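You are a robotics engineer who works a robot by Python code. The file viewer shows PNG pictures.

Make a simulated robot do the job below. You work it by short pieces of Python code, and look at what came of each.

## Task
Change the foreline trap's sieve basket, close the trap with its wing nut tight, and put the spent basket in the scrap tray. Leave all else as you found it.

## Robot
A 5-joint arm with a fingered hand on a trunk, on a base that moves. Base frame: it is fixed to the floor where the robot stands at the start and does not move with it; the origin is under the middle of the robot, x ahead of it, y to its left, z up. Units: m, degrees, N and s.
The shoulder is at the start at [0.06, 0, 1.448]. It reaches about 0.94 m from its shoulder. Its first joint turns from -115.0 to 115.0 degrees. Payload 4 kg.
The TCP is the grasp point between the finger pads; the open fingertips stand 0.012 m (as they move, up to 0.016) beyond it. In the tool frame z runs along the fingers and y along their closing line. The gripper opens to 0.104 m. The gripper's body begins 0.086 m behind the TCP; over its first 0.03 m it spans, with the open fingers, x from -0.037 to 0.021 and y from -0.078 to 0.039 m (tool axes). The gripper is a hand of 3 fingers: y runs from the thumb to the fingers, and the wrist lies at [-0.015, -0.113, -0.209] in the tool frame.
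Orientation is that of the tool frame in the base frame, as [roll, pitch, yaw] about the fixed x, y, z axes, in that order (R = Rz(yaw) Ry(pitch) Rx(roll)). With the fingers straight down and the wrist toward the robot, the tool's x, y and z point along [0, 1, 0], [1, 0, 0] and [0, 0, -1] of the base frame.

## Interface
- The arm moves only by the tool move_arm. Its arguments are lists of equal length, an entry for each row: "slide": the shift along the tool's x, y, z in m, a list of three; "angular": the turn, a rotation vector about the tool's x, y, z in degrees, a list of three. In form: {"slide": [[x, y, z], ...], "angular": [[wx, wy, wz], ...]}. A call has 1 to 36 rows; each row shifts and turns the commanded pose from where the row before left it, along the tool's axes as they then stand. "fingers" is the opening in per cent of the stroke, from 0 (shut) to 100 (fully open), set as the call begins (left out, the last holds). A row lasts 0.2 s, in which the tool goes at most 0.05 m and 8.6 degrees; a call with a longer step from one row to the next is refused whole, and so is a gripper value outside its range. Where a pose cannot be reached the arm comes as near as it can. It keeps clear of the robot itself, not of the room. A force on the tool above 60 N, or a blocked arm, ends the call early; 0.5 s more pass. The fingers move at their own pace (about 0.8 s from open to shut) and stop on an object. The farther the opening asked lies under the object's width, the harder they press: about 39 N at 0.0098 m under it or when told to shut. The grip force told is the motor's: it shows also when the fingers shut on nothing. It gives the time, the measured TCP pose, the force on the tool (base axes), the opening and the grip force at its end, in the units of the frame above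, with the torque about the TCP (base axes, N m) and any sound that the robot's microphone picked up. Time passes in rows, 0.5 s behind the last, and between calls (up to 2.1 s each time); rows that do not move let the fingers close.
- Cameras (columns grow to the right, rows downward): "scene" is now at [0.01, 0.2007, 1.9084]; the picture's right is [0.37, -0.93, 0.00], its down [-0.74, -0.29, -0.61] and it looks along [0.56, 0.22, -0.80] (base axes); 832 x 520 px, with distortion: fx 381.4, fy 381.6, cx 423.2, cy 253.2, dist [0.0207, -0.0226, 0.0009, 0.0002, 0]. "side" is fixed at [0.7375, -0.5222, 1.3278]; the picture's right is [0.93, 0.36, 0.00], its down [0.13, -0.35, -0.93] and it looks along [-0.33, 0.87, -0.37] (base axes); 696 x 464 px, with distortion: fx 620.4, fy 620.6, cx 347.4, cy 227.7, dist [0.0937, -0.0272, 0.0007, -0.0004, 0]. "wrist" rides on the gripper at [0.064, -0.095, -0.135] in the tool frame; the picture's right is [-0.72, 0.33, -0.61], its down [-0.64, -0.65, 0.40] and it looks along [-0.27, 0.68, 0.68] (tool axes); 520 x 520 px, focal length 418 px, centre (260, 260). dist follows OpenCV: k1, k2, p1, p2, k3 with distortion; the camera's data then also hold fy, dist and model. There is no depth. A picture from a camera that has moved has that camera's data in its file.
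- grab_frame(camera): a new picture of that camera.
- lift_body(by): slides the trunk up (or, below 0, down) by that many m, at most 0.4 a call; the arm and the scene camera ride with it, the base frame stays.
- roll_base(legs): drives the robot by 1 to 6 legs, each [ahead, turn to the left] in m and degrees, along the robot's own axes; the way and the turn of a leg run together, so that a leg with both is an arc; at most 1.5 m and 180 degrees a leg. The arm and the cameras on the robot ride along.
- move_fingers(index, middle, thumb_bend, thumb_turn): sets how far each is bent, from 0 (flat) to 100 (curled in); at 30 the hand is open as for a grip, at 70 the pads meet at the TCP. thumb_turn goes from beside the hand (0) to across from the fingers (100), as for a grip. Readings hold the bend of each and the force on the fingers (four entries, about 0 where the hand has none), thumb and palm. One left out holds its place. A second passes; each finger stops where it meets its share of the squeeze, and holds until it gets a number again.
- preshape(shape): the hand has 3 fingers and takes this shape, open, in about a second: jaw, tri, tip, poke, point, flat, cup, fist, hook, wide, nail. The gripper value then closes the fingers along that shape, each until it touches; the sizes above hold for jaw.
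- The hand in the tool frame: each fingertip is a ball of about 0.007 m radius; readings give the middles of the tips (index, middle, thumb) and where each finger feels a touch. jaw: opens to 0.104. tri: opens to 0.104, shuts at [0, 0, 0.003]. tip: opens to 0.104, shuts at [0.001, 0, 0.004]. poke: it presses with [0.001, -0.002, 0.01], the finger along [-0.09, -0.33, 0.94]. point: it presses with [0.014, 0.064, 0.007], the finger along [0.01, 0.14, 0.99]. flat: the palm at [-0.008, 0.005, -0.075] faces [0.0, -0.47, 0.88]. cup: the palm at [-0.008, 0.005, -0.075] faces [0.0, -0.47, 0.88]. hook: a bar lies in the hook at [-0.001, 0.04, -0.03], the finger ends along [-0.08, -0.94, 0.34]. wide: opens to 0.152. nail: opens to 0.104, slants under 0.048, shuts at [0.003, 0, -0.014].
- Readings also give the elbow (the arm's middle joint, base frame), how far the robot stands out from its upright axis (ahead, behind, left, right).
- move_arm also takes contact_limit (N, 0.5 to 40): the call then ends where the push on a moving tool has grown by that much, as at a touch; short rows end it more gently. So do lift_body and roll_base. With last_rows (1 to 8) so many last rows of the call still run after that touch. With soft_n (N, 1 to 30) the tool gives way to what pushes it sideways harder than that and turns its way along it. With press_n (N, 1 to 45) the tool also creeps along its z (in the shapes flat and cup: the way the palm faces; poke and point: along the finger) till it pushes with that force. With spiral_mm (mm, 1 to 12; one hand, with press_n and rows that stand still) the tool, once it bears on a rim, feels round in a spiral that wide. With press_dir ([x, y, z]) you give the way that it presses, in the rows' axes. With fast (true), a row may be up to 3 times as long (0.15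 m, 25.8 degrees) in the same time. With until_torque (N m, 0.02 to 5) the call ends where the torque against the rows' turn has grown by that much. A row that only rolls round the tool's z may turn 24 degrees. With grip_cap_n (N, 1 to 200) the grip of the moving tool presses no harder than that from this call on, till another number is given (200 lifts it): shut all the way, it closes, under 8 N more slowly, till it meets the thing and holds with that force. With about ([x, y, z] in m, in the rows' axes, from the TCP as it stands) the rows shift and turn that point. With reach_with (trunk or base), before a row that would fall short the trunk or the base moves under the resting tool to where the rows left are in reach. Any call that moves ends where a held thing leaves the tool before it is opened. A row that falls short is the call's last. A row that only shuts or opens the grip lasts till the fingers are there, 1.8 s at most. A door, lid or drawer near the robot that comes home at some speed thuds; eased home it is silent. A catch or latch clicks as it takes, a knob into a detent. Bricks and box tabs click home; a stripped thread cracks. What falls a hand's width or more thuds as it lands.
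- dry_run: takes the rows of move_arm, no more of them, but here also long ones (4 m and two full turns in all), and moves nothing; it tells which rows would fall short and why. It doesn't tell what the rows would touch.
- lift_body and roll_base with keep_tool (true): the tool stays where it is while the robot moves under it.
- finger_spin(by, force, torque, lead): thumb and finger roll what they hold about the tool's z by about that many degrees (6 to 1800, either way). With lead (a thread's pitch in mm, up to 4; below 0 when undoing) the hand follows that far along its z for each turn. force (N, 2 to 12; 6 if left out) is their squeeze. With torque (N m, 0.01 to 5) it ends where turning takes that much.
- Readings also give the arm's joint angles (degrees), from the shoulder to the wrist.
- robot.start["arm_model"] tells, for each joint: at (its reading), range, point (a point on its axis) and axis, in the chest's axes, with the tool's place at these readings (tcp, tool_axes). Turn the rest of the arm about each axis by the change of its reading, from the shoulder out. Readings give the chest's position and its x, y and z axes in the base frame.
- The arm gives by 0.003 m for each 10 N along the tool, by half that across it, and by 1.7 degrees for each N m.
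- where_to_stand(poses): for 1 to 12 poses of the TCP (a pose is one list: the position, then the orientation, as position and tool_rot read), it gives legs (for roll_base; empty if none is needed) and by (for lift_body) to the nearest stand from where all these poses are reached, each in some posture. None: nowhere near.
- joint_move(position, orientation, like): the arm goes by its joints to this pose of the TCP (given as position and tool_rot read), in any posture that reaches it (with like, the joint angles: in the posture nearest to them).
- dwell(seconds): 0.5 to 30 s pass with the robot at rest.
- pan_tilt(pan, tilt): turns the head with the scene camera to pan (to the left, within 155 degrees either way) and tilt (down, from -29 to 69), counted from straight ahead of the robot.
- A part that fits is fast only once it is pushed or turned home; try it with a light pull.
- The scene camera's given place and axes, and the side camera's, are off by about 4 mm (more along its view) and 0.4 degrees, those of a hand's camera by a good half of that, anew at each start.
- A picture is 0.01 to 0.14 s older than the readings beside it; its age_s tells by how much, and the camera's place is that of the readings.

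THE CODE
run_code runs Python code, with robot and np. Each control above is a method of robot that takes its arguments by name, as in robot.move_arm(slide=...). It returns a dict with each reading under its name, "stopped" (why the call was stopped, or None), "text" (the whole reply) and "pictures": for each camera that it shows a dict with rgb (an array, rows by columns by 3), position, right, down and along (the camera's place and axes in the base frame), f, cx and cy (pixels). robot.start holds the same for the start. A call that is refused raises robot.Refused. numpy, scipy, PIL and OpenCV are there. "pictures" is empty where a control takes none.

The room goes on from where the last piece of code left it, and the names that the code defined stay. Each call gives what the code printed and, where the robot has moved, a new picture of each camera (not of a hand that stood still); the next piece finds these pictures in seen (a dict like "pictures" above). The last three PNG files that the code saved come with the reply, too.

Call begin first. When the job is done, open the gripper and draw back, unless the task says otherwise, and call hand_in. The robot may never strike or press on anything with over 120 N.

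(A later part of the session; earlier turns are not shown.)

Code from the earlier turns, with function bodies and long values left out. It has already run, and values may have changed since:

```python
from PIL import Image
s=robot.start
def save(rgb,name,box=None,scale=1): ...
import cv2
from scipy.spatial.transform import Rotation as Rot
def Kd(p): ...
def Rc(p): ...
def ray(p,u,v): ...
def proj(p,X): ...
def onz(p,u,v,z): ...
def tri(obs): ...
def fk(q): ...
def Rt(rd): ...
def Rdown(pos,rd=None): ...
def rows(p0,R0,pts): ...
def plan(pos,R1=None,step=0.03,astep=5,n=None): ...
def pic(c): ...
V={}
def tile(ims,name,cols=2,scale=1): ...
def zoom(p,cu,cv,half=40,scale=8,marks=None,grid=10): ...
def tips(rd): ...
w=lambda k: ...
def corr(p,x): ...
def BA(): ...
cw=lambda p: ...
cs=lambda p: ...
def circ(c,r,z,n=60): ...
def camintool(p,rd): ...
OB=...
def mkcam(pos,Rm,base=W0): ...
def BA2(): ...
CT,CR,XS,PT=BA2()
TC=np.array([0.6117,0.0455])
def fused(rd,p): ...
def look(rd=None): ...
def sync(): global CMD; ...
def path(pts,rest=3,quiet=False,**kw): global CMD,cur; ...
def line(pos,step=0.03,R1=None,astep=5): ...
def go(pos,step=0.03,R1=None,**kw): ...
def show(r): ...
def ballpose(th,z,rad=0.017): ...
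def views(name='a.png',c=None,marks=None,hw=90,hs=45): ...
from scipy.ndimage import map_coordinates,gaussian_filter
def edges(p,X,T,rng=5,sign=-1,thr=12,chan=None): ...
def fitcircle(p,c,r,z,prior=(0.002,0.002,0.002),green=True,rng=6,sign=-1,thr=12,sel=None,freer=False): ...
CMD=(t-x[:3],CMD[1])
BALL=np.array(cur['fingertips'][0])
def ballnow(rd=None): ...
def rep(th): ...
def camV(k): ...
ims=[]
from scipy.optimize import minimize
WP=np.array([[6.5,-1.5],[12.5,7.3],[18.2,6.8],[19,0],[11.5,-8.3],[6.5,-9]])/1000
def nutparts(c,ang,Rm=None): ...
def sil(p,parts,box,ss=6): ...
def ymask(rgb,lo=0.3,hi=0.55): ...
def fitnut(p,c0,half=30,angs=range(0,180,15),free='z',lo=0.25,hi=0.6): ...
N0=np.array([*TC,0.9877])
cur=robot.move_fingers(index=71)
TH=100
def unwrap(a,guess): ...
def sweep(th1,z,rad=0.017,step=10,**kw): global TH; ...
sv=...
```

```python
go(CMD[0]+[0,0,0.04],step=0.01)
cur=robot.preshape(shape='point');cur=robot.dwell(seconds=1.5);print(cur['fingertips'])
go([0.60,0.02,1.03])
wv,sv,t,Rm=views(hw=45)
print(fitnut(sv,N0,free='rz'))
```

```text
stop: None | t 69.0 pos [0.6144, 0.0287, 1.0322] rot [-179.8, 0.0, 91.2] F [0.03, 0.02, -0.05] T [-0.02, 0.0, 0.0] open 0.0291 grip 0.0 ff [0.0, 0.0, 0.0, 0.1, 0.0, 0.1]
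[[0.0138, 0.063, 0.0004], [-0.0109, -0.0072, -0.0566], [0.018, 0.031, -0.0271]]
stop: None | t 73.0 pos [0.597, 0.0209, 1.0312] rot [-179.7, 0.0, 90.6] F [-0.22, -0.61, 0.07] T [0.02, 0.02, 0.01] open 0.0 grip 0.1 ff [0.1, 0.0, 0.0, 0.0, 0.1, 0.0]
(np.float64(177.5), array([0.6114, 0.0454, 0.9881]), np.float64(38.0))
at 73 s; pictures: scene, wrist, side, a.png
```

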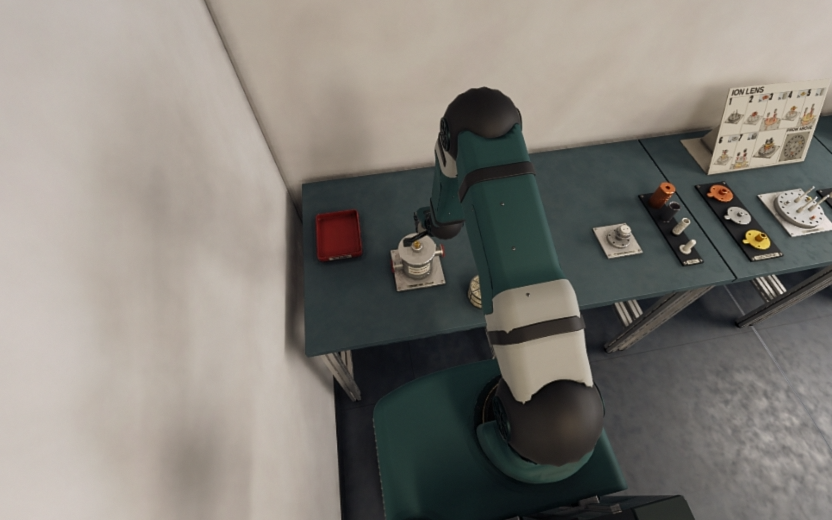

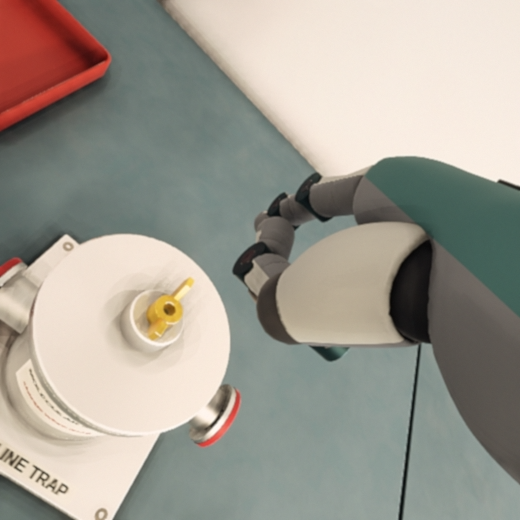

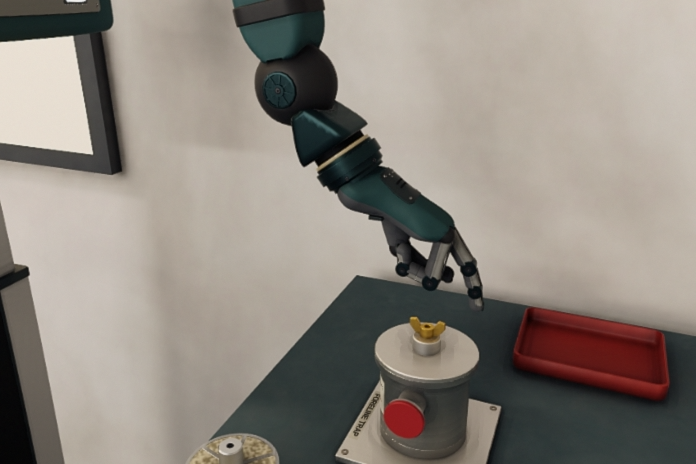

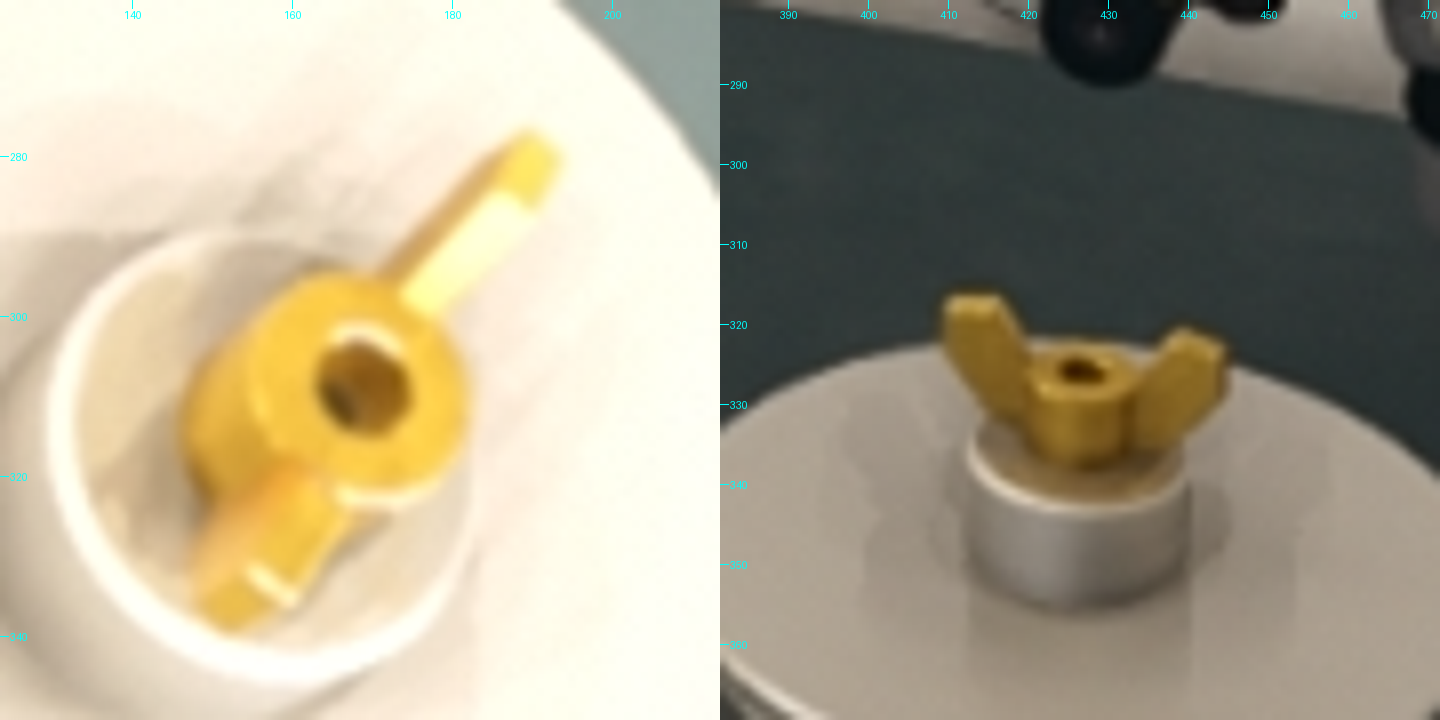

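```python
def relocal(circle=(0.055,0.9613),gain=1.0):
    global CMD
    wv,sv,t,Rm=look()
    x,n,e,_=fitcircle(wv,TC,*circle,prior=(0.001,0.001,0.001))
    true=t-x[:3];print('true-CMD',true-CMD[0],'n',n,'rot err',np.degrees(Rot.from_matrix(Rm@CMD[1].T).as_rotvec()).round(2))
    CMD=(CMD[0]+gain*(true-CMD[0]),CMD[1]@Rot.from_rotvec(0.5*Rot.from_matrix(CMD[1].T@Rm).as_rotvec()).as_matrix())
    return true
relocal()
BALL=np.array(cur['fingertips'][0]);TH=295
go(ballpose(TH,1.02));relocal(gain=0.7)
go(ballpose(TH,0.990),step=0.005,contact_limit=3);rep(TH)
for th in (325,350,370,385):
    sweep(th,0.990)
    sv=corr(pic('side'),XS);a,c,e=fitnut(sv,N0+[0,0,0.001],free='rz');print('   nut',unwrap(a,th+30),c,e)
_=views()
```

```text
true-CMD [-0.0012  0.0014  0.    ] n 83 rot err [0.02 0.33 0.22]
stop: None | t 74.1 pos [0.5544, 0.0157, 1.0198] rot [179.9, 0.0, 90.0] F [-0.06, -0.02, 0.3] T [0.0, 0.02, -0.01] open 0.0 grip 0.1 ff [0.0, 0.0, 0.0, 0.1, 0.1, 0.0]
true-CMD [-0.0004 -0.0002 -0.0002] n 69 rot err [ 0.01 -0.07 -0.  ]
stop: None | t 76.1 pos [0.5555, 0.0156, 0.9904] rot [179.9, 0.0, 90.0] F [0.14, -0.04, 0.04] T [-0.01, -0.02, 0.0] open 0.0 grip 0.1 ff [0.1, 0.0, 0.0, 0.0, 0.0, 0.1]
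cmd 295 ball -67 r 17.5 z 0.9901 F [ 0.14 -0.04  0.04] tq 0.002 tip [0.0138, 0.063, 0.0004] ff 0.1 None []
cmd 325 ball -36 r 16.2 z 0.9909 F [-0.03 -0.13 -0.19] tq -0.002 tip [0.0138, 0.063, 0.0004] ff 0.1 None []
   nut 317.4 [0.6062 0.0434 0.9863] 59.8
cmd 350 ball -21 r 15.3 z 0.9912 F [-1.12 -2.29  0.63] tq -0.039 tip [0.0131, 0.0618, -0.0002] ff 2.6 None ['touch: [[0.0177, 0.0607, -0.0025], -, -]']
   nut 325.0 [0.6072 0.0438 0.9862] 54.8
cmd 370 ball -4 r 17.2 z 0.9898 F [ 0.03 -2.89 -0.42] tq -0.050 tip [0.0134, 0.0627, 0.0001] ff 2.3 None ['touch: [[0.0201, 0.0598, -0.0049], -, -]']
   nut 334.1 [0.6077 0.044  0.9865] 70.0
cmd 385 ball 14 r 17.1 z 0.9895 F [ 0.93 -2.84  0.88] tq -0.051 tip [0.0141, 0.0635, 0.0001] ff 2.5 None ['touch: [[0.0182, 0.0587, -0.0055], -, -]']
   nut 409.9 [0.6111 0.0453 0.9877] 79.5
at 81 s; pictures: scene, wrist, side, a.png
```

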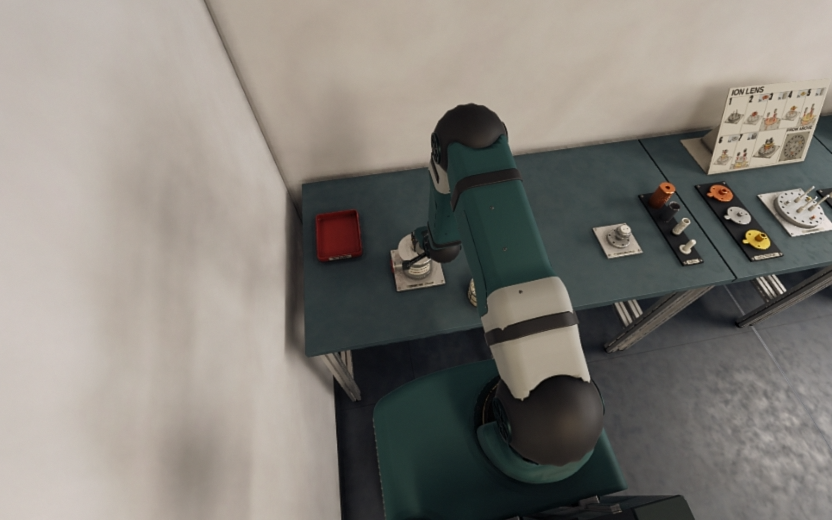

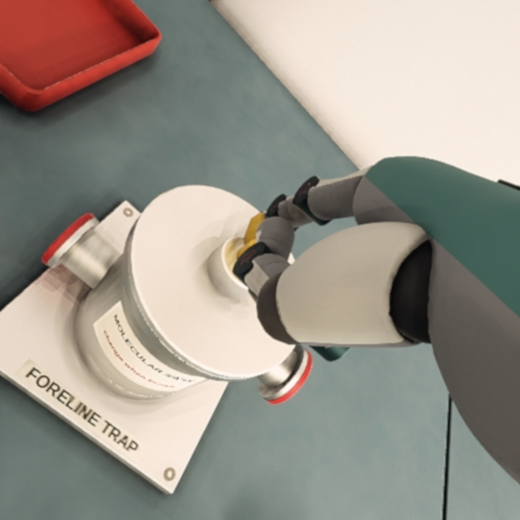

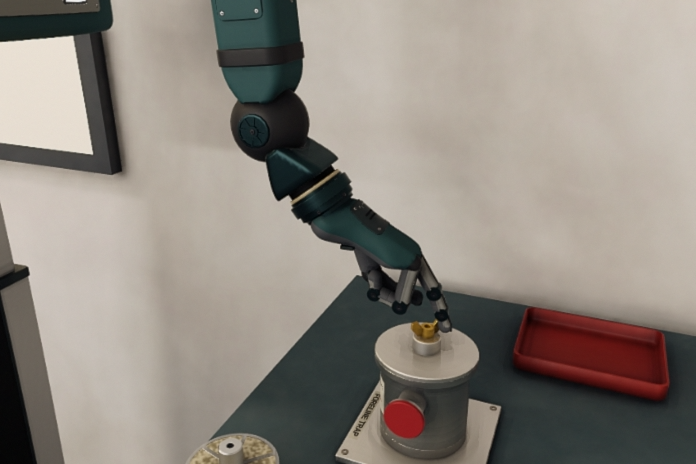

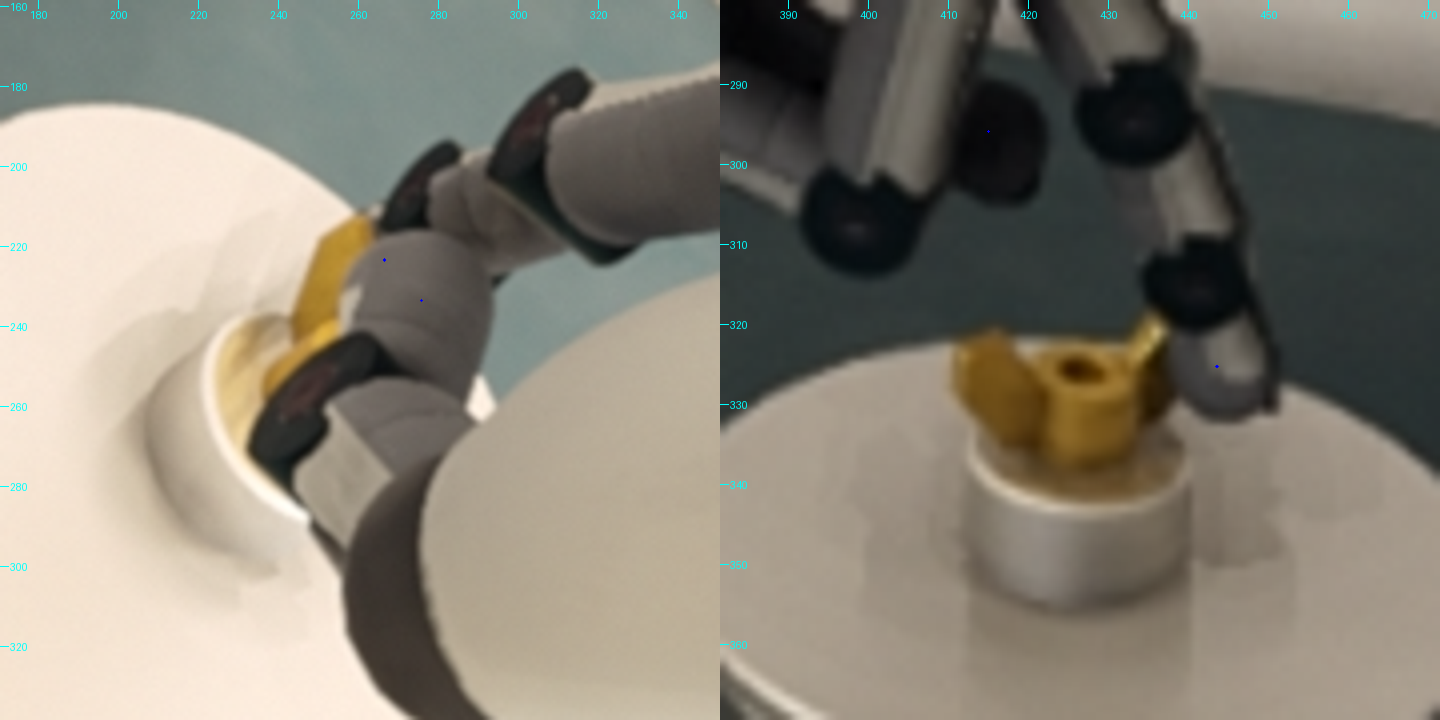

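```python
sweep(397,0.990);sweep(380,0.990)
go(CMD[0]+[0,0,0.045],step=0.01)
def setgrip(f,n=6,**kw):
    global cur
    cur=robot.move_arm(slide=[[0,0,0]]*n,angular=[[0,0,0]]*n,fingers=f,**kw);show(cur);print('   tips',cur['fingertips'],cur['bend']);return cur
cur=robot.preshape(shape='tip');setgrip(28,8)
go([*TC,1.025]);relocal(gain=0.7)
sv=corr(pic('side'),XS);print(fitnut(sv,N0+[0,0,0.001],free='rz'))
go([*TC,0.9905],step=0.005,contact_limit=3)
relocal(gain=0)
_=views()
```

```text
cmd 397 ball 33 r 16.7 z 0.9910 F [ 1.72 -1.67 -0.41] tq -0.039 tip [0.0139, 0.0631, -0.0007] ff 2.6 None ['touch: [[0.0169, 0.0581, -0.0063], -, -]']
cmd 380 ball 20 r 13.7 z 0.9898 F [ 0.66 -0.24 -0.02] tq -0.006 tip [0.0134, 0.0618, 0.0011] ff 0.2 None []
stop: None | t 86.1 pos [0.5651, 0.0341, 1.0352] rot [-179.8, -0.1, 92.1] F [0.24, -0.08, 0.07] T [0.03, 0.0, -0.01] open 0.0962 grip 0.1 ff [0.0, 0.0, 0.0, 0.1, 0.0, 0.1]
stop: None | t 90.1 pos [0.565, 0.034, 1.035] rot [-179.8, -0.1, 92.1] F [-0.11, -0.05, -0.02] T [0.0, -0.02, -0.01] open 0.0298 grip 0.0 ff [0.0, 0.1, 0.1, 0.1, 0.1, 0.0]
   tips [[-0.0001, 0.0206, 0.0049], [-0.0084, -0.0043, -0.0469], [-0.0006, -0.0233, 0.0027]] [59.0, 93.0, 58.0, 100.0]
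stop: None | t 91.2 pos [0.6118, 0.045, 1.0253] rot [-179.9, -0.1, 92.9] F [0.17, -0.44, -0.1] T [-0.01, 0.0, 0.01] open 0.0298 grip 0.1 ff [0.0, 0.0, 0.0, 0.0, 0.1, 0.0]
true-CMD [ 0.     -0.0006 -0.0006] n 67 rot err [ 0.07  0.17 -0.14]
(np.float64(60.6), array([0.6115, 0.0454, 0.9881]), np.float64(21.6))
stop: None | t 93.4 pos [0.6108, 0.045, 0.9903] rot [-180.0, -0.1, 92.9] F [0.1, -0.03, -0.2] T [-0.02, -0.03, -0.02] open 0.0298 grip 0.1 ff [0.0, 0.0, 0.1, 0.0, 0.0, 0.1]
true-CMD [-0.0003  0.0005 -0.0005] n 56 rot err [ 0.13  0.08 -0.1 ]
at 93 s; pictures: scene, wrist, side, a.png
```

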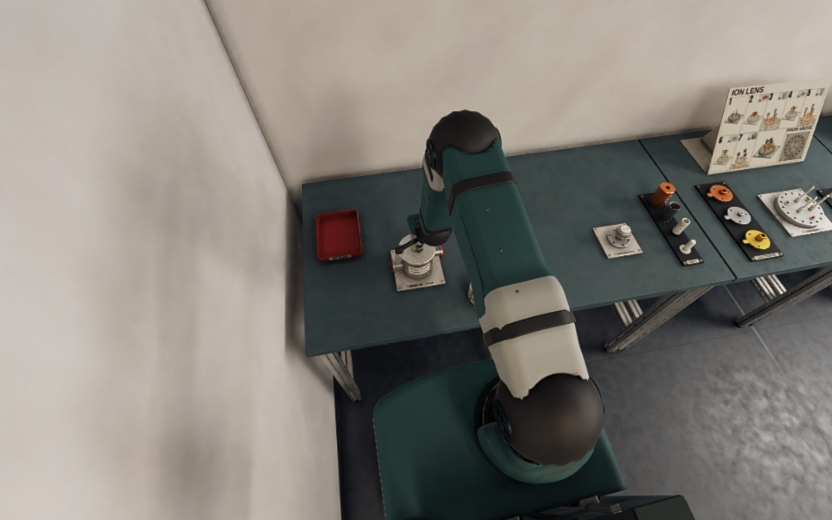

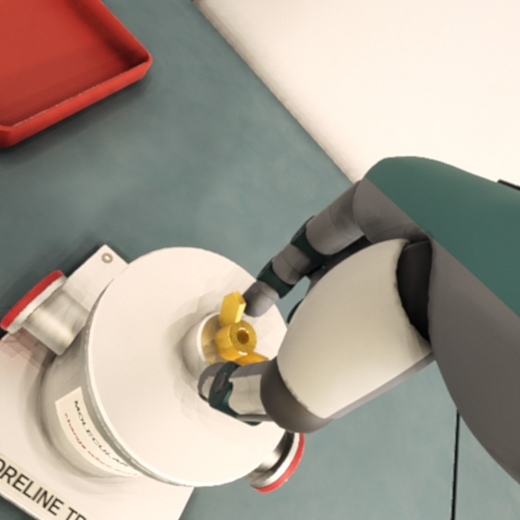

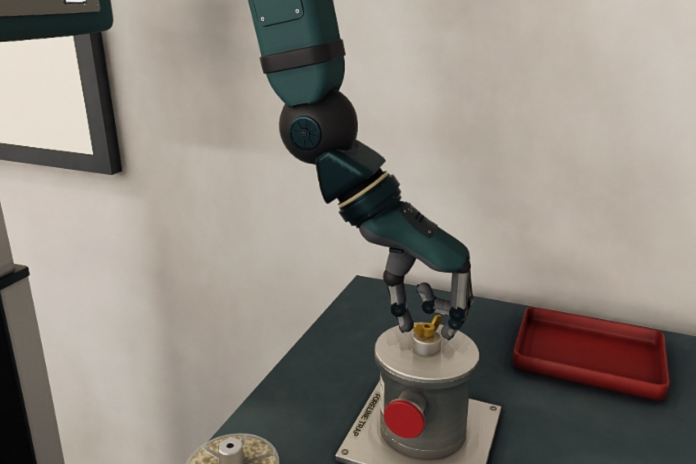

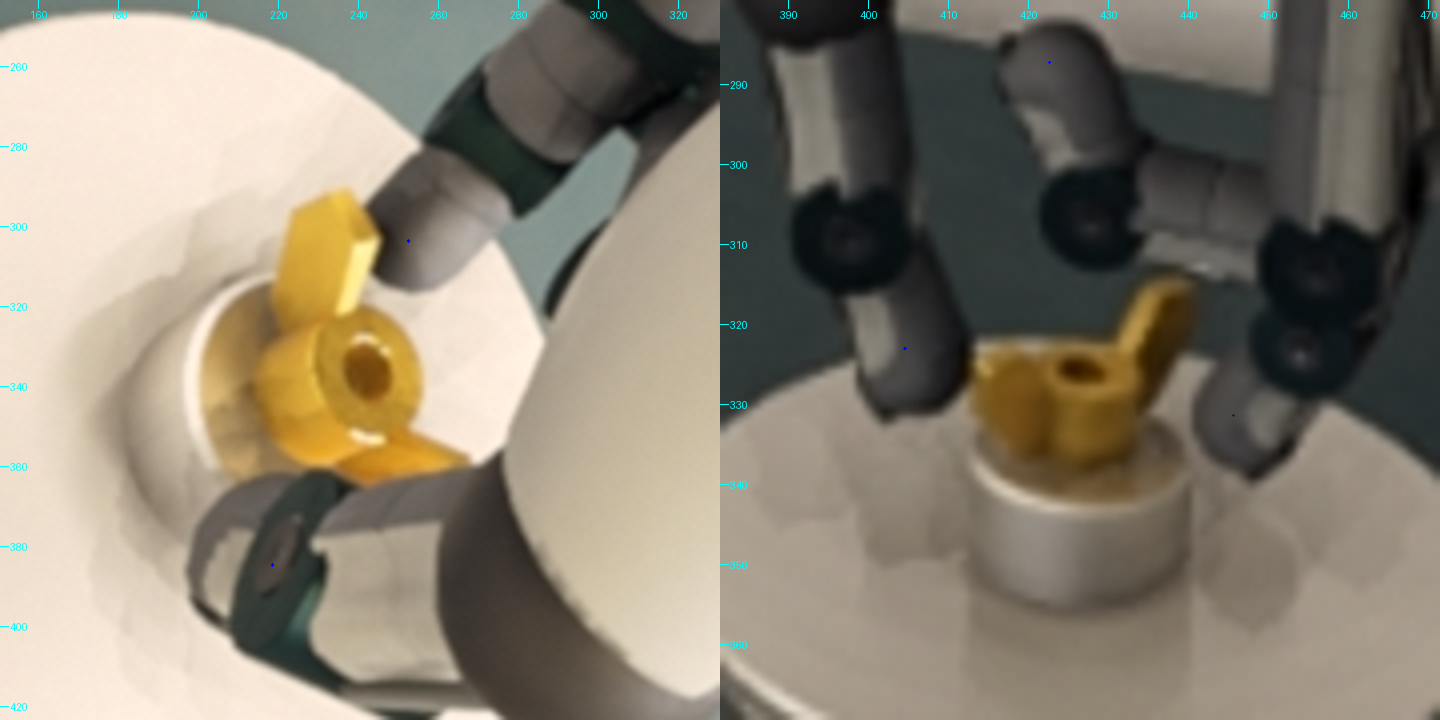

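```python
setgrip(0,8,grip_cap_n=6)
_=views('b.png')
cur=robot.finger_spin(by=-60,force=8,lead=-1.0);print(cur['text'])
wv,sv,t,Rm=views()
print(fitnut(sv,N0+[0,0,0.001],free='rz'),fitnut(wv,N0+[0,0,0.001],half=50,free='img'))
```

```text
stop: None | t 96.2 pos [0.611, 0.0449, 0.9902] rot [-180.0, -0.1, 92.9] F [0.55, 0.04, -0.04] T [0.04, -0.03, -0.02] open 0.013 grip 5.7 ff [5.5, 0.0, 0.0, 0.0, 4.4, 0.0]
    ['touch: [[0.0007, 0.0071, 0.0035], -, [-0.0005, -0.0073, 0.0021]]']
   tips [[0.0006, 0.0122, 0.0042], [-0.0094, -0.0025, -0.0585], [-0.0002, -0.0139, 0.0014]] [66.0, 100.0, 64.0, 100.0]
t: 98.8
position: [0.612, 0.0445, 0.9907]
tool_rot: [-179.9, -0.1, 92.8]
wrist_force: [1.6, 1.1, 1.8]
mean force: [1.3, 0.55, 0.48]
ft_torque: [0.0, -0.02, -0.02]
opening: 0.012
grasp_force: 7.6
shape: tip
bend: [66.0, 100.0, 65.0, 100.0]
finger forces: [7.0, 0.1, 0.0, 0.0, 5.7, 0.1]
fingertips: [[0.0008, 0.0111, 0.0043], [-0.0094, -0.0025, -0.0585], [0.0012, -0.013, 0.0034]]
touch: [[0.0016, 0.0072, 0.0038], -, [0.0, -0.0077, 0.0024]]
joint angles: [-3.0, 68.2, 0.0, 99.7, 0.0, -24.8, 0.2]
elbow: [0.3889, 0.0159, 1.5396]
trunk travel left (down, up): [-0.961, 0.029]
robot x, y, heading: [0.0009, 0.0009, 0.1]
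stands out: [0.655, 0.286, 0.326, 0.326]
chest position: [-0.0003, 0.0009, 1.4463]
chest axes: [[1.0, 0.0, -0.0002], [0.0, 1.0, -0.0002], [0.0002, 0.0002, 1.0]]
head pan, tilt: [-12.0, 57.9]
fingers rolled: 0.0
strokes: 0
stopped: the wrist has no room to roll
(np.float64(64.6), array([0.6101, 0.0449, 0.9877]), np.float64(52.2)) (np.float64(164.5), array([0.6143, 0.052 , 0.9891]), np.float64(784.6))
at 99 s; pictures: scene, wrist, side, b.png, a.png
```

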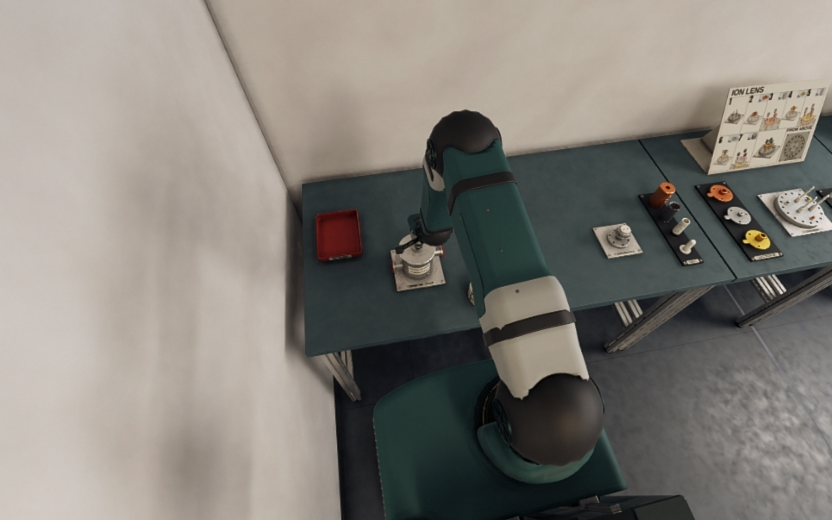

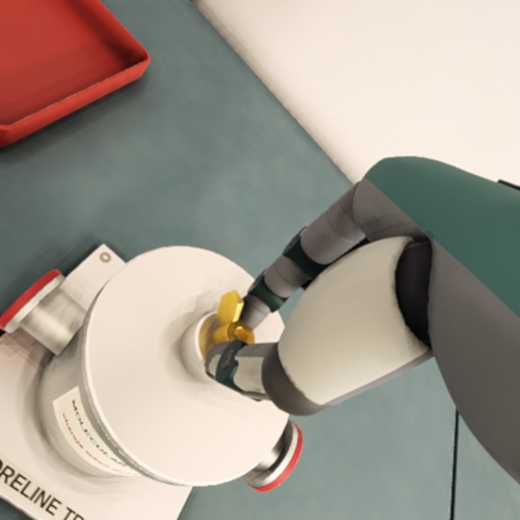

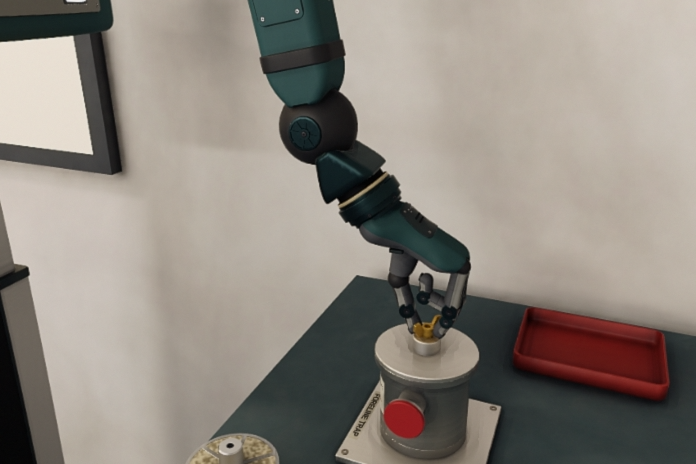

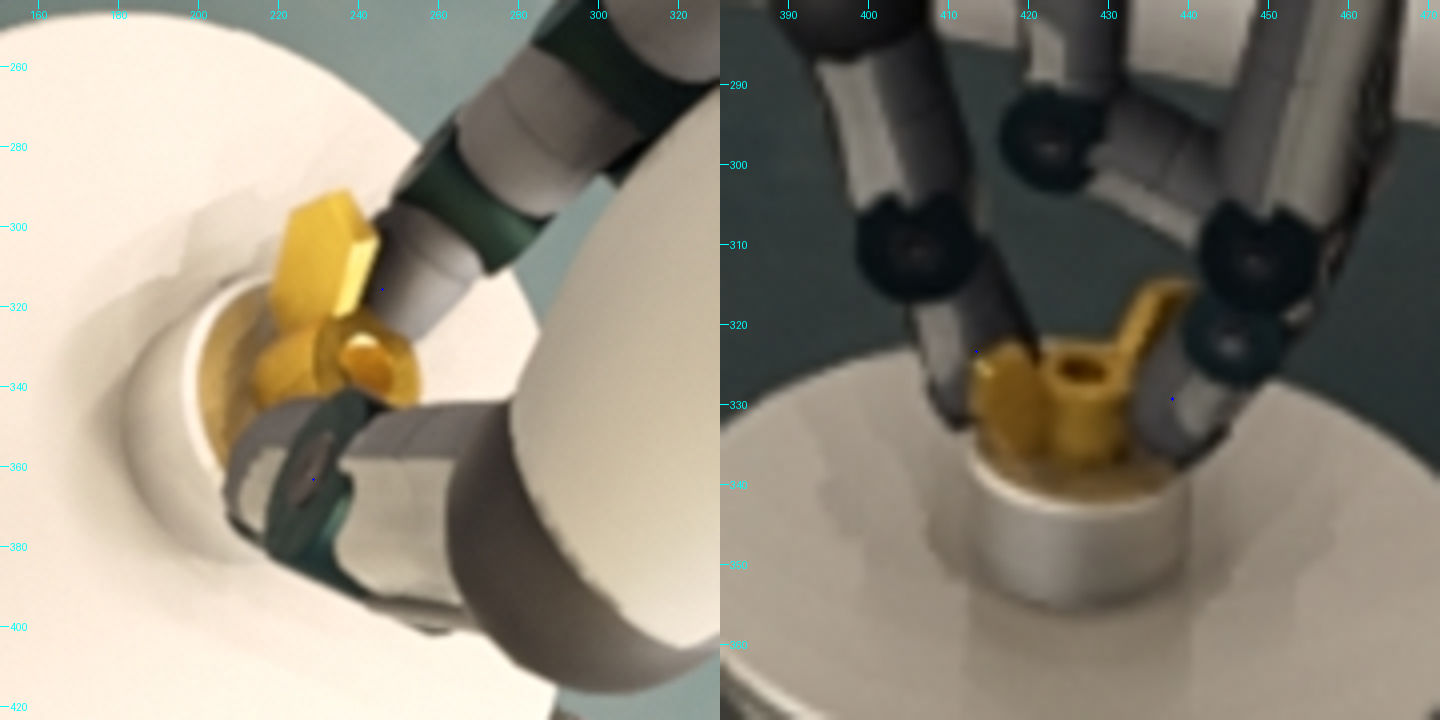

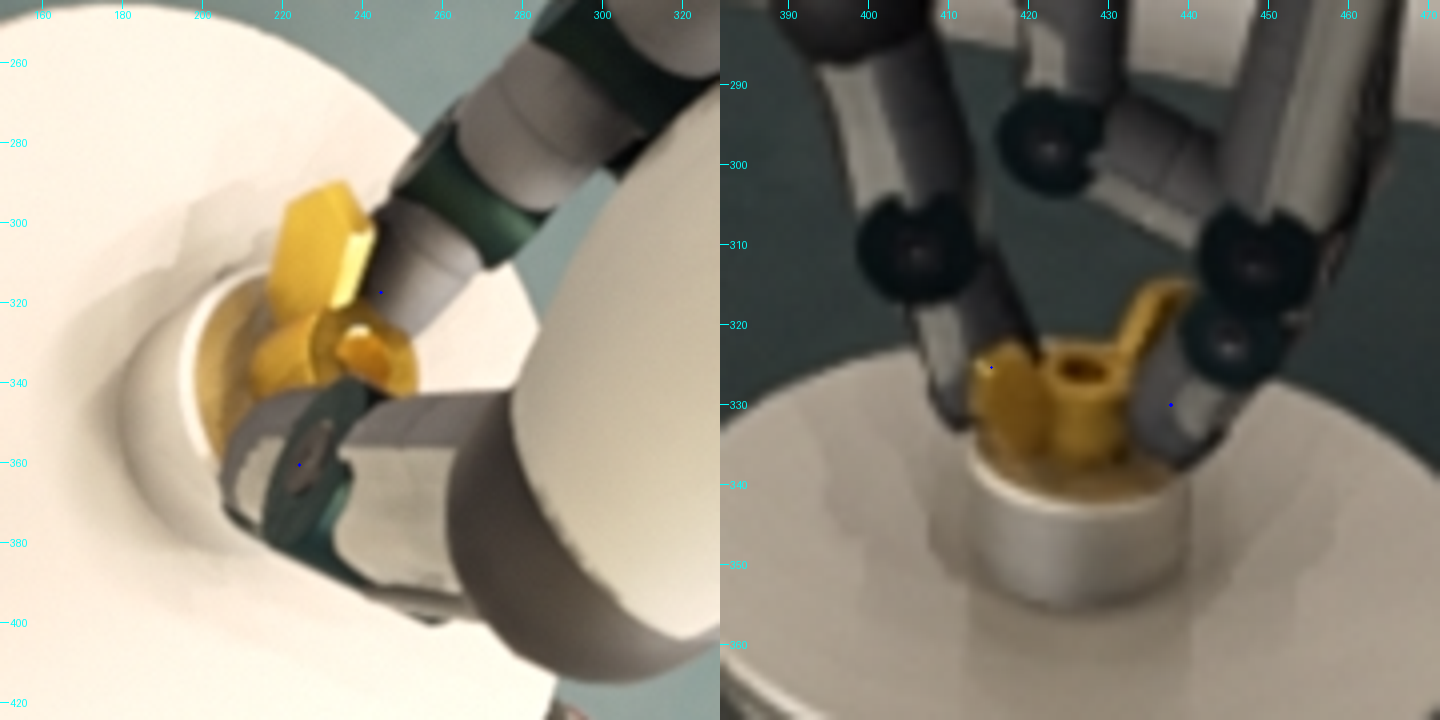

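```python
cur=robot.finger_spin(by=-40,force=8);show(cur);print(cur['fingertips'])
sv=corr(pic('side'),XS);print(fitnut(sv,N0+[0,0,0.001],free='rz'))
sync()
_=views()
```

```text
stop: None | t 105.7 pos [0.6117, 0.0444, 0.9909] rot [-179.9, -0.2, 92.9] F [-0.7, 0.0, 0.0] T [-0.01, 0.01, 0.03] open 0.0197 grip 0.1 ff [0.0, 0.0, 0.1, 0.0, 0.1, 0.0]
    ['fingers rolled: -37.0', 'strokes: 3']
[[0.0009, 0.0159, 0.0042], [-0.0079, -0.0019, -0.051], [0.0011, -0.019, 0.0028]]
(np.float64(86.7), array([0.6114, 0.0454, 0.9879]), np.float64(20.7))
at 106 s; pictures: scene, wrist, side, a.png
```

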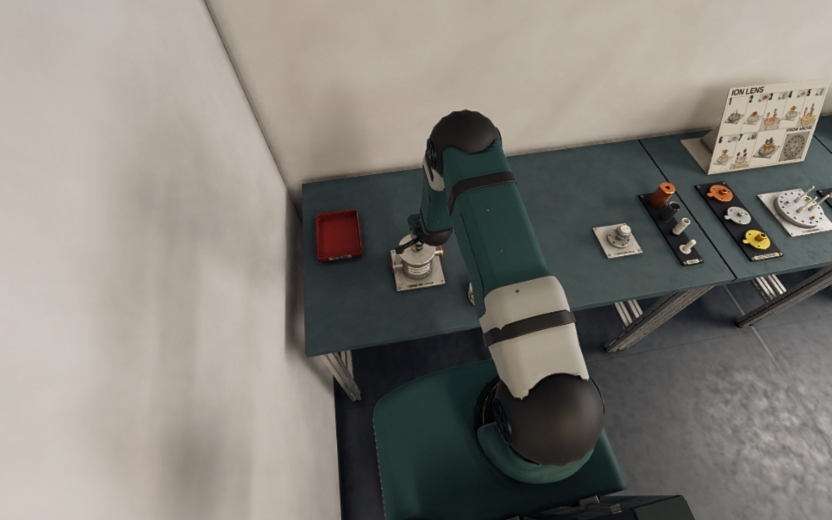

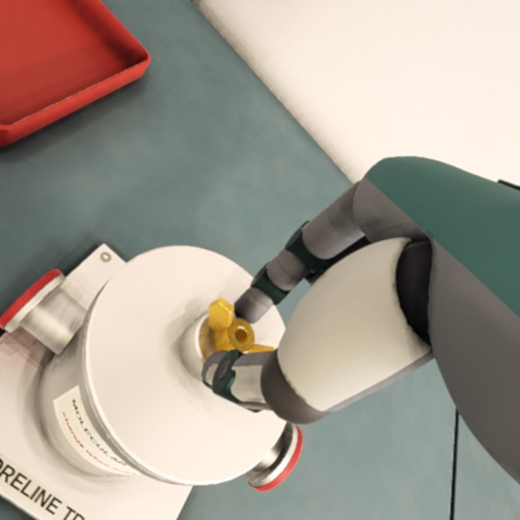

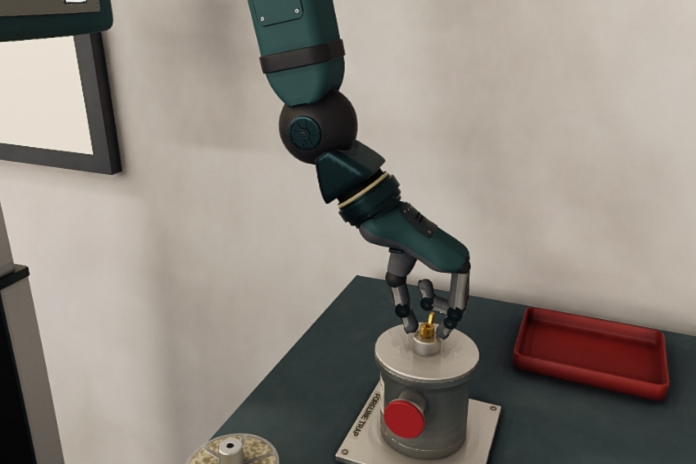

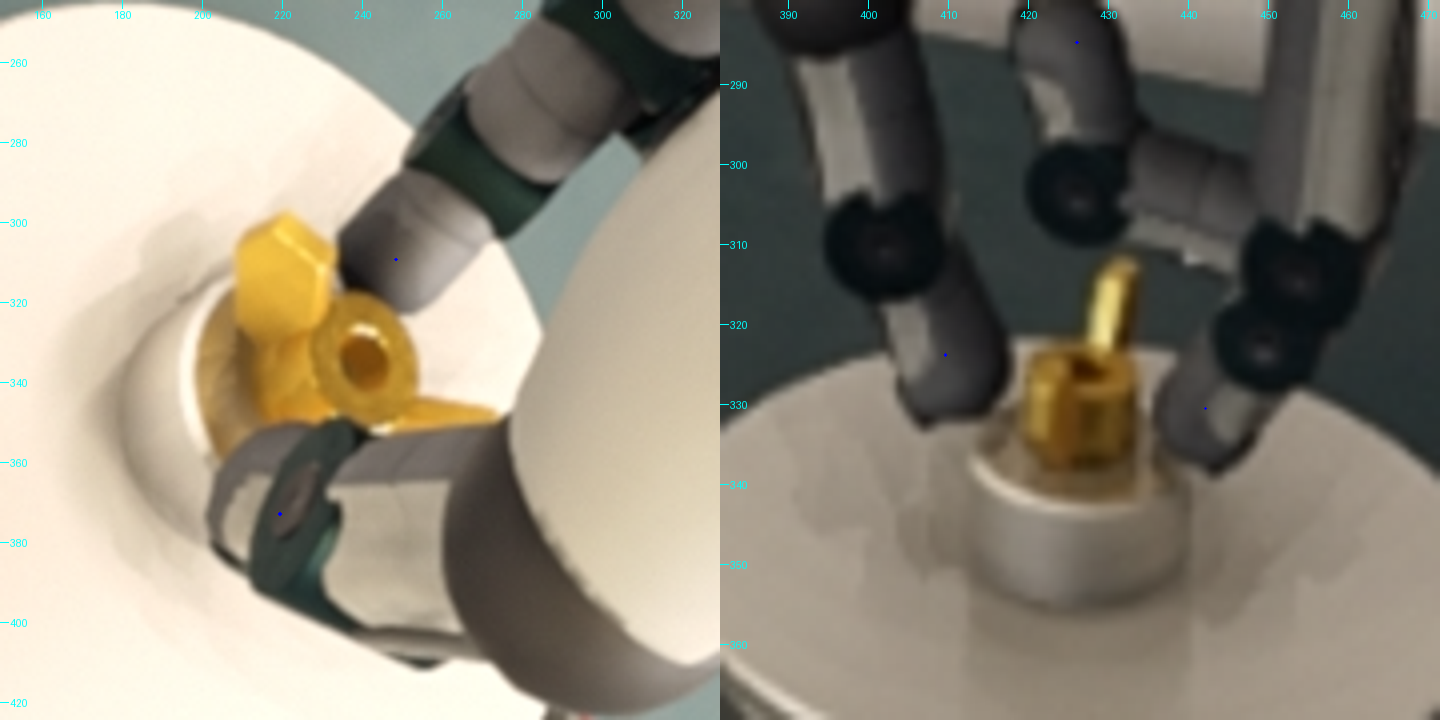

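```python
def tq_now():
    F=np.array(cur.get('mean force',cur['wrist_force']));a,rr,z=ballnow()
    return rr*(np.cos(np.radians(a))*F[1]-np.sin(np.radians(a))*F[0]),F
def topoint(th,z):
    global cur,BALL,TH
    go(CMD[0]+[0,0,0.04],step=0.01,quiet=True)
    if cur['shape']!='point':
        cur=robot.preshape(shape='point');cur=robot.dwell(seconds=2)
    BALL=np.array(cur['fingertips'][0]);TH=th
    go(ballpose(TH,z+0.028),quiet=True);relocal(gain=0.7)
    go(ballpose(TH,z),step=0.005,contact_limit=3,quiet=True);rep(TH)
def crawl(th1,zf,step=10,rad=0.017,fmax=8,nfree=4):
    """zf(th): ball height. stops if the force is high, or stays near zero after contact"""
    global TH
    sg=np.sign(th1-TH);log=[];free=0;had=False
    while sg*(th1-TH)>0.1:
        TH=TH+sg*min(step,abs(th1-TH))
        path([ballpose(TH,zf(TH),rad)],rest=2,quiet=True)
        tq,F=tq_now();ff=cur['finger forces'][0];a,rr,z=ballnow()
        log.append(f"{TH:.0f}:{-tq*1000:.0f}/{ff}/r{rr*1000:.0f}")
        snd=[l for l in cur['text'].split('\n') if l.split(':')[0] not in s and not l.startswith(('mean force','joints allow','touch'))]
        if snd or cur['stopped']: log.append(str((snd,cur['stopped'])));break
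        if np.linalg.norm(F)>fmax: log.append('HIGH '+str(F));break
        if ff>0.8: had=True;free=0
        elif had: free+=1
        if free>=nfree: log.append('FREE');break
    print(' '.join(log))
setgrip(30)
zf=lambda th:0.989+0.001*(th+30-88.8)/360
topoint(446.7-50,zf(400))
crawl(806.7-32,zf)
sv=corr(pic('side'),XS);print(fitnut(sv,N0+[0,0,0.002],free='rz'))
_=views()
```

```text
stop: None | t 107.5 pos [0.6117, 0.0446, 0.991] rot [-179.9, -0.2, 92.9] F [0.06, -0.04, 0.11] T [-0.01, 0.0, -0.01] open 0.0301 grip 0.1 ff [0.0, 0.1, 0.0, 0.0, 0.0, 0.1]
   tips [[0.0002, 0.0236, 0.0044], [-0.0092, -0.0042, -0.0478], [0.0004, -0.024, 0.003]] [57.0, 93.0, 59.0, 100.0]
true-CMD [ 0.0011  0.0005 -0.0014] n 62 rot err [-0.09 -0.42  0.34]
cmd 396.7 ball 39 r 16.5 z 0.9906 F [-0.18  0.37 -0.45] tq 0.007 tip [0.0139, 0.0621, -0.0008] ff 0.0 None []
407:-4/0.0/r16 417:2/0.2/r16 427:28/1.5/r17 437:52/2.8/r17 447:48/2.5/r17 457:54/2.2/r17 467:45/2.3/r18 477:35/1.8/r17 487:42/1.7/r20 497:36/2.2/r17 507:44/2.2/r18 517:37/1.8/r17 527:52/2.3/r19 537:46/2.1/r17 547:51/2.3/r18 557:62/2.8/r17 567:60/2.7/r19 577:51/2.4/r20 587:43/2.1/r17 597:40/2.3/r19 607:43/2.1/r18 617:51/3.2/r18 627:71/2.9/r19 637:53/2.4/r19 647:38/2.3/r17 657:40/1.9/r18 667:29/2.0/r19 677:34/2.4/r18 687:29/2.3/r16 697:45/2.0/r16 707:49/2.3/r17 717:48/2.4/r18 727:40/2.4/r16 737:38/2.5/r16 747:48/2.5/r17 757:45/2.5/r17 767:41/2.5/r17 775:38/2.6/r15
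(np.float64(80.3), array([0.6111, 0.0453, 0.9888]), np.float64(25.9))
at 148 s; pictures: scene, wrist, side, a.png
```

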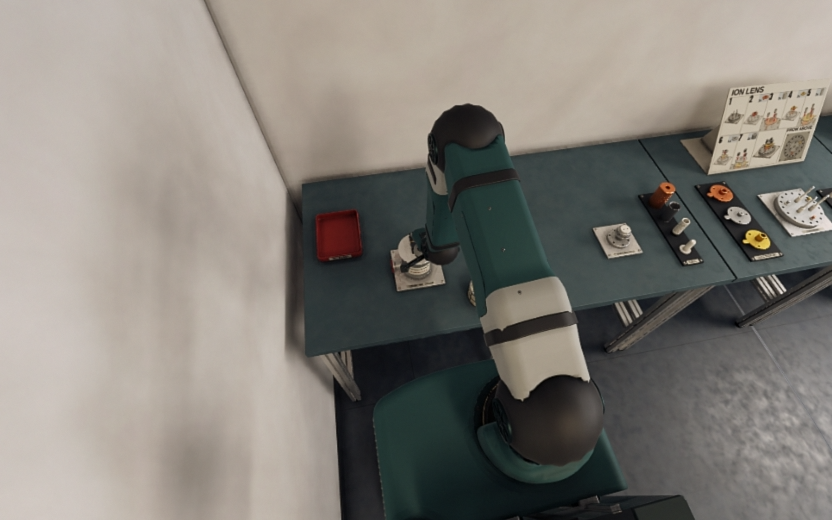

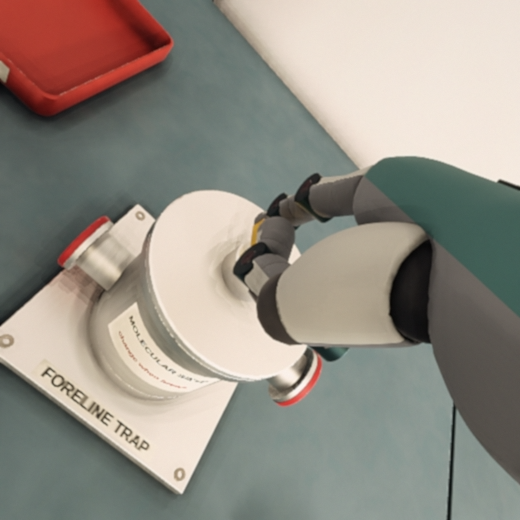

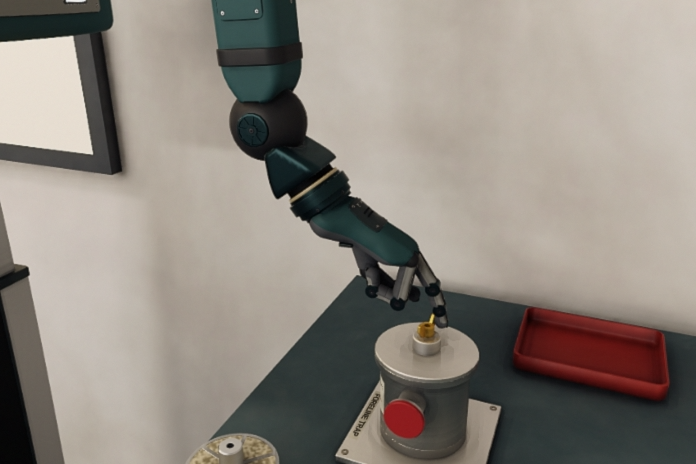

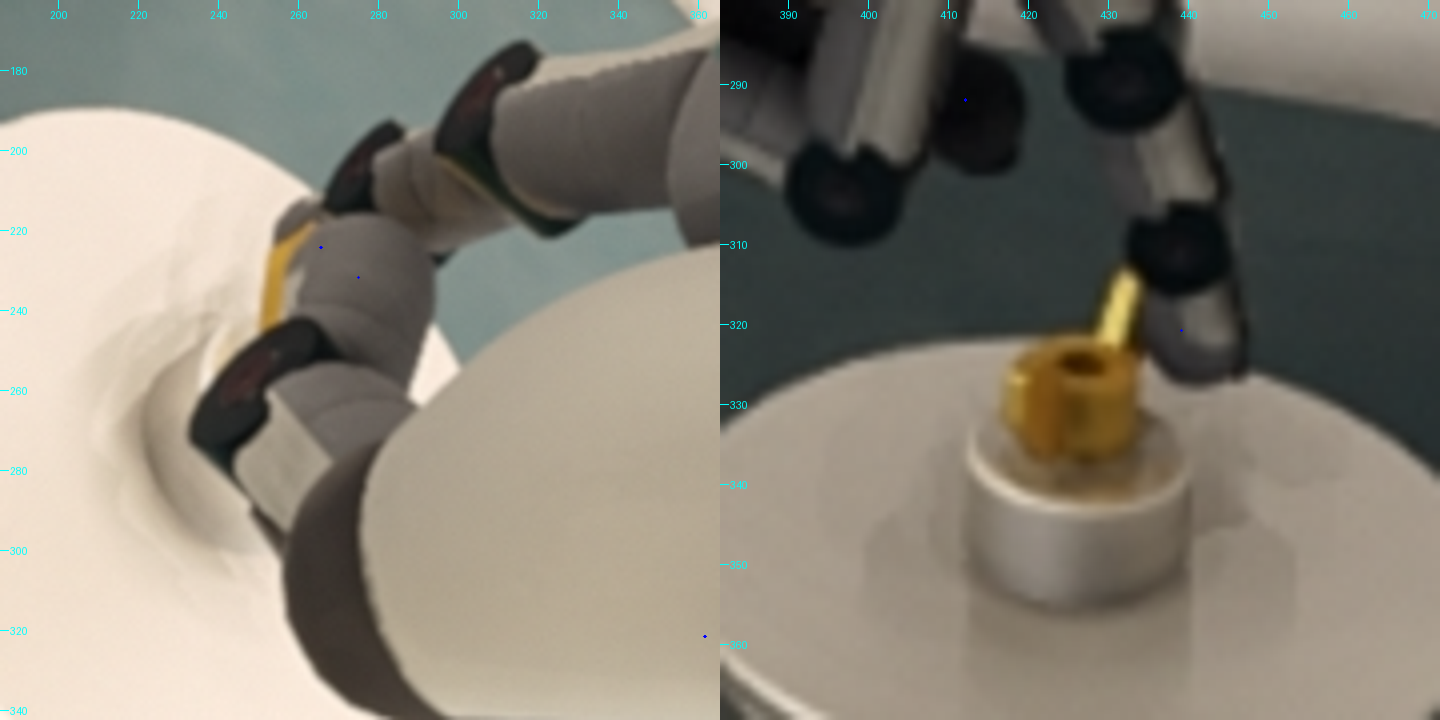

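```python
zf=lambda th:0.988+0.001*(th+30-88.8)/360
crawl(775+360,zf,step=8,nfree=1)
sv=corr(pic('side'),XS);print(fitnut(sv,N0+[0,0,0.003],free='rz'))
_=views()
```

```text
783:55/2.7/r17 791:40/2.7/r16 799:53/2.6/r17 807:48/2.4/r17 815:43/2.6/r16 823:41/2.7/r16 831:41/2.5/r16 839:48/2.3/r17 847:37/2.3/r16 855:39/2.3/r16 863:43/2.3/r17 871:42/2.3/r17 879:40/2.2/r18 887:40/2.2/r18 895:41/2.3/r17 903:46/2.7/r20 911:55/3.1/r19 919:63/3.3/r18 927:61/3.1/r17 935:60/2.5/r19 943:48/2.6/r18 951:44/2.2/r17 959:35/2.2/r17 967:48/1.9/r17 975:56/3.2/r17 983:65/3.1/r18 991:42/2.0/r19 999:43/2.4/r19 1007:42/2.1/r17 1015:45/2.2/r17 1023:42/1.6/r19 1031:47/1.9/r19 1039:42/2.1/r19 1047:47/2.4/r17 1055:44/2.1/r17 1063:50/2.5/r18 1071:49/2.3/r17 1079:45/2.4/r17 1087:43/2.5/r16 1095:45/2.4/r17 1103:42/2.3/r17 1111:50/2.4/r16 1119:53/2.4/r17 1127:50/2.5/r17 1135:42/2.9/r16 1135:37/2.2/r14
(np.float64(81.3), array([0.611 , 0.0452, 0.9897]), np.float64(27.9))
at 187 s; pictures: scene, wrist, side, a.png
```

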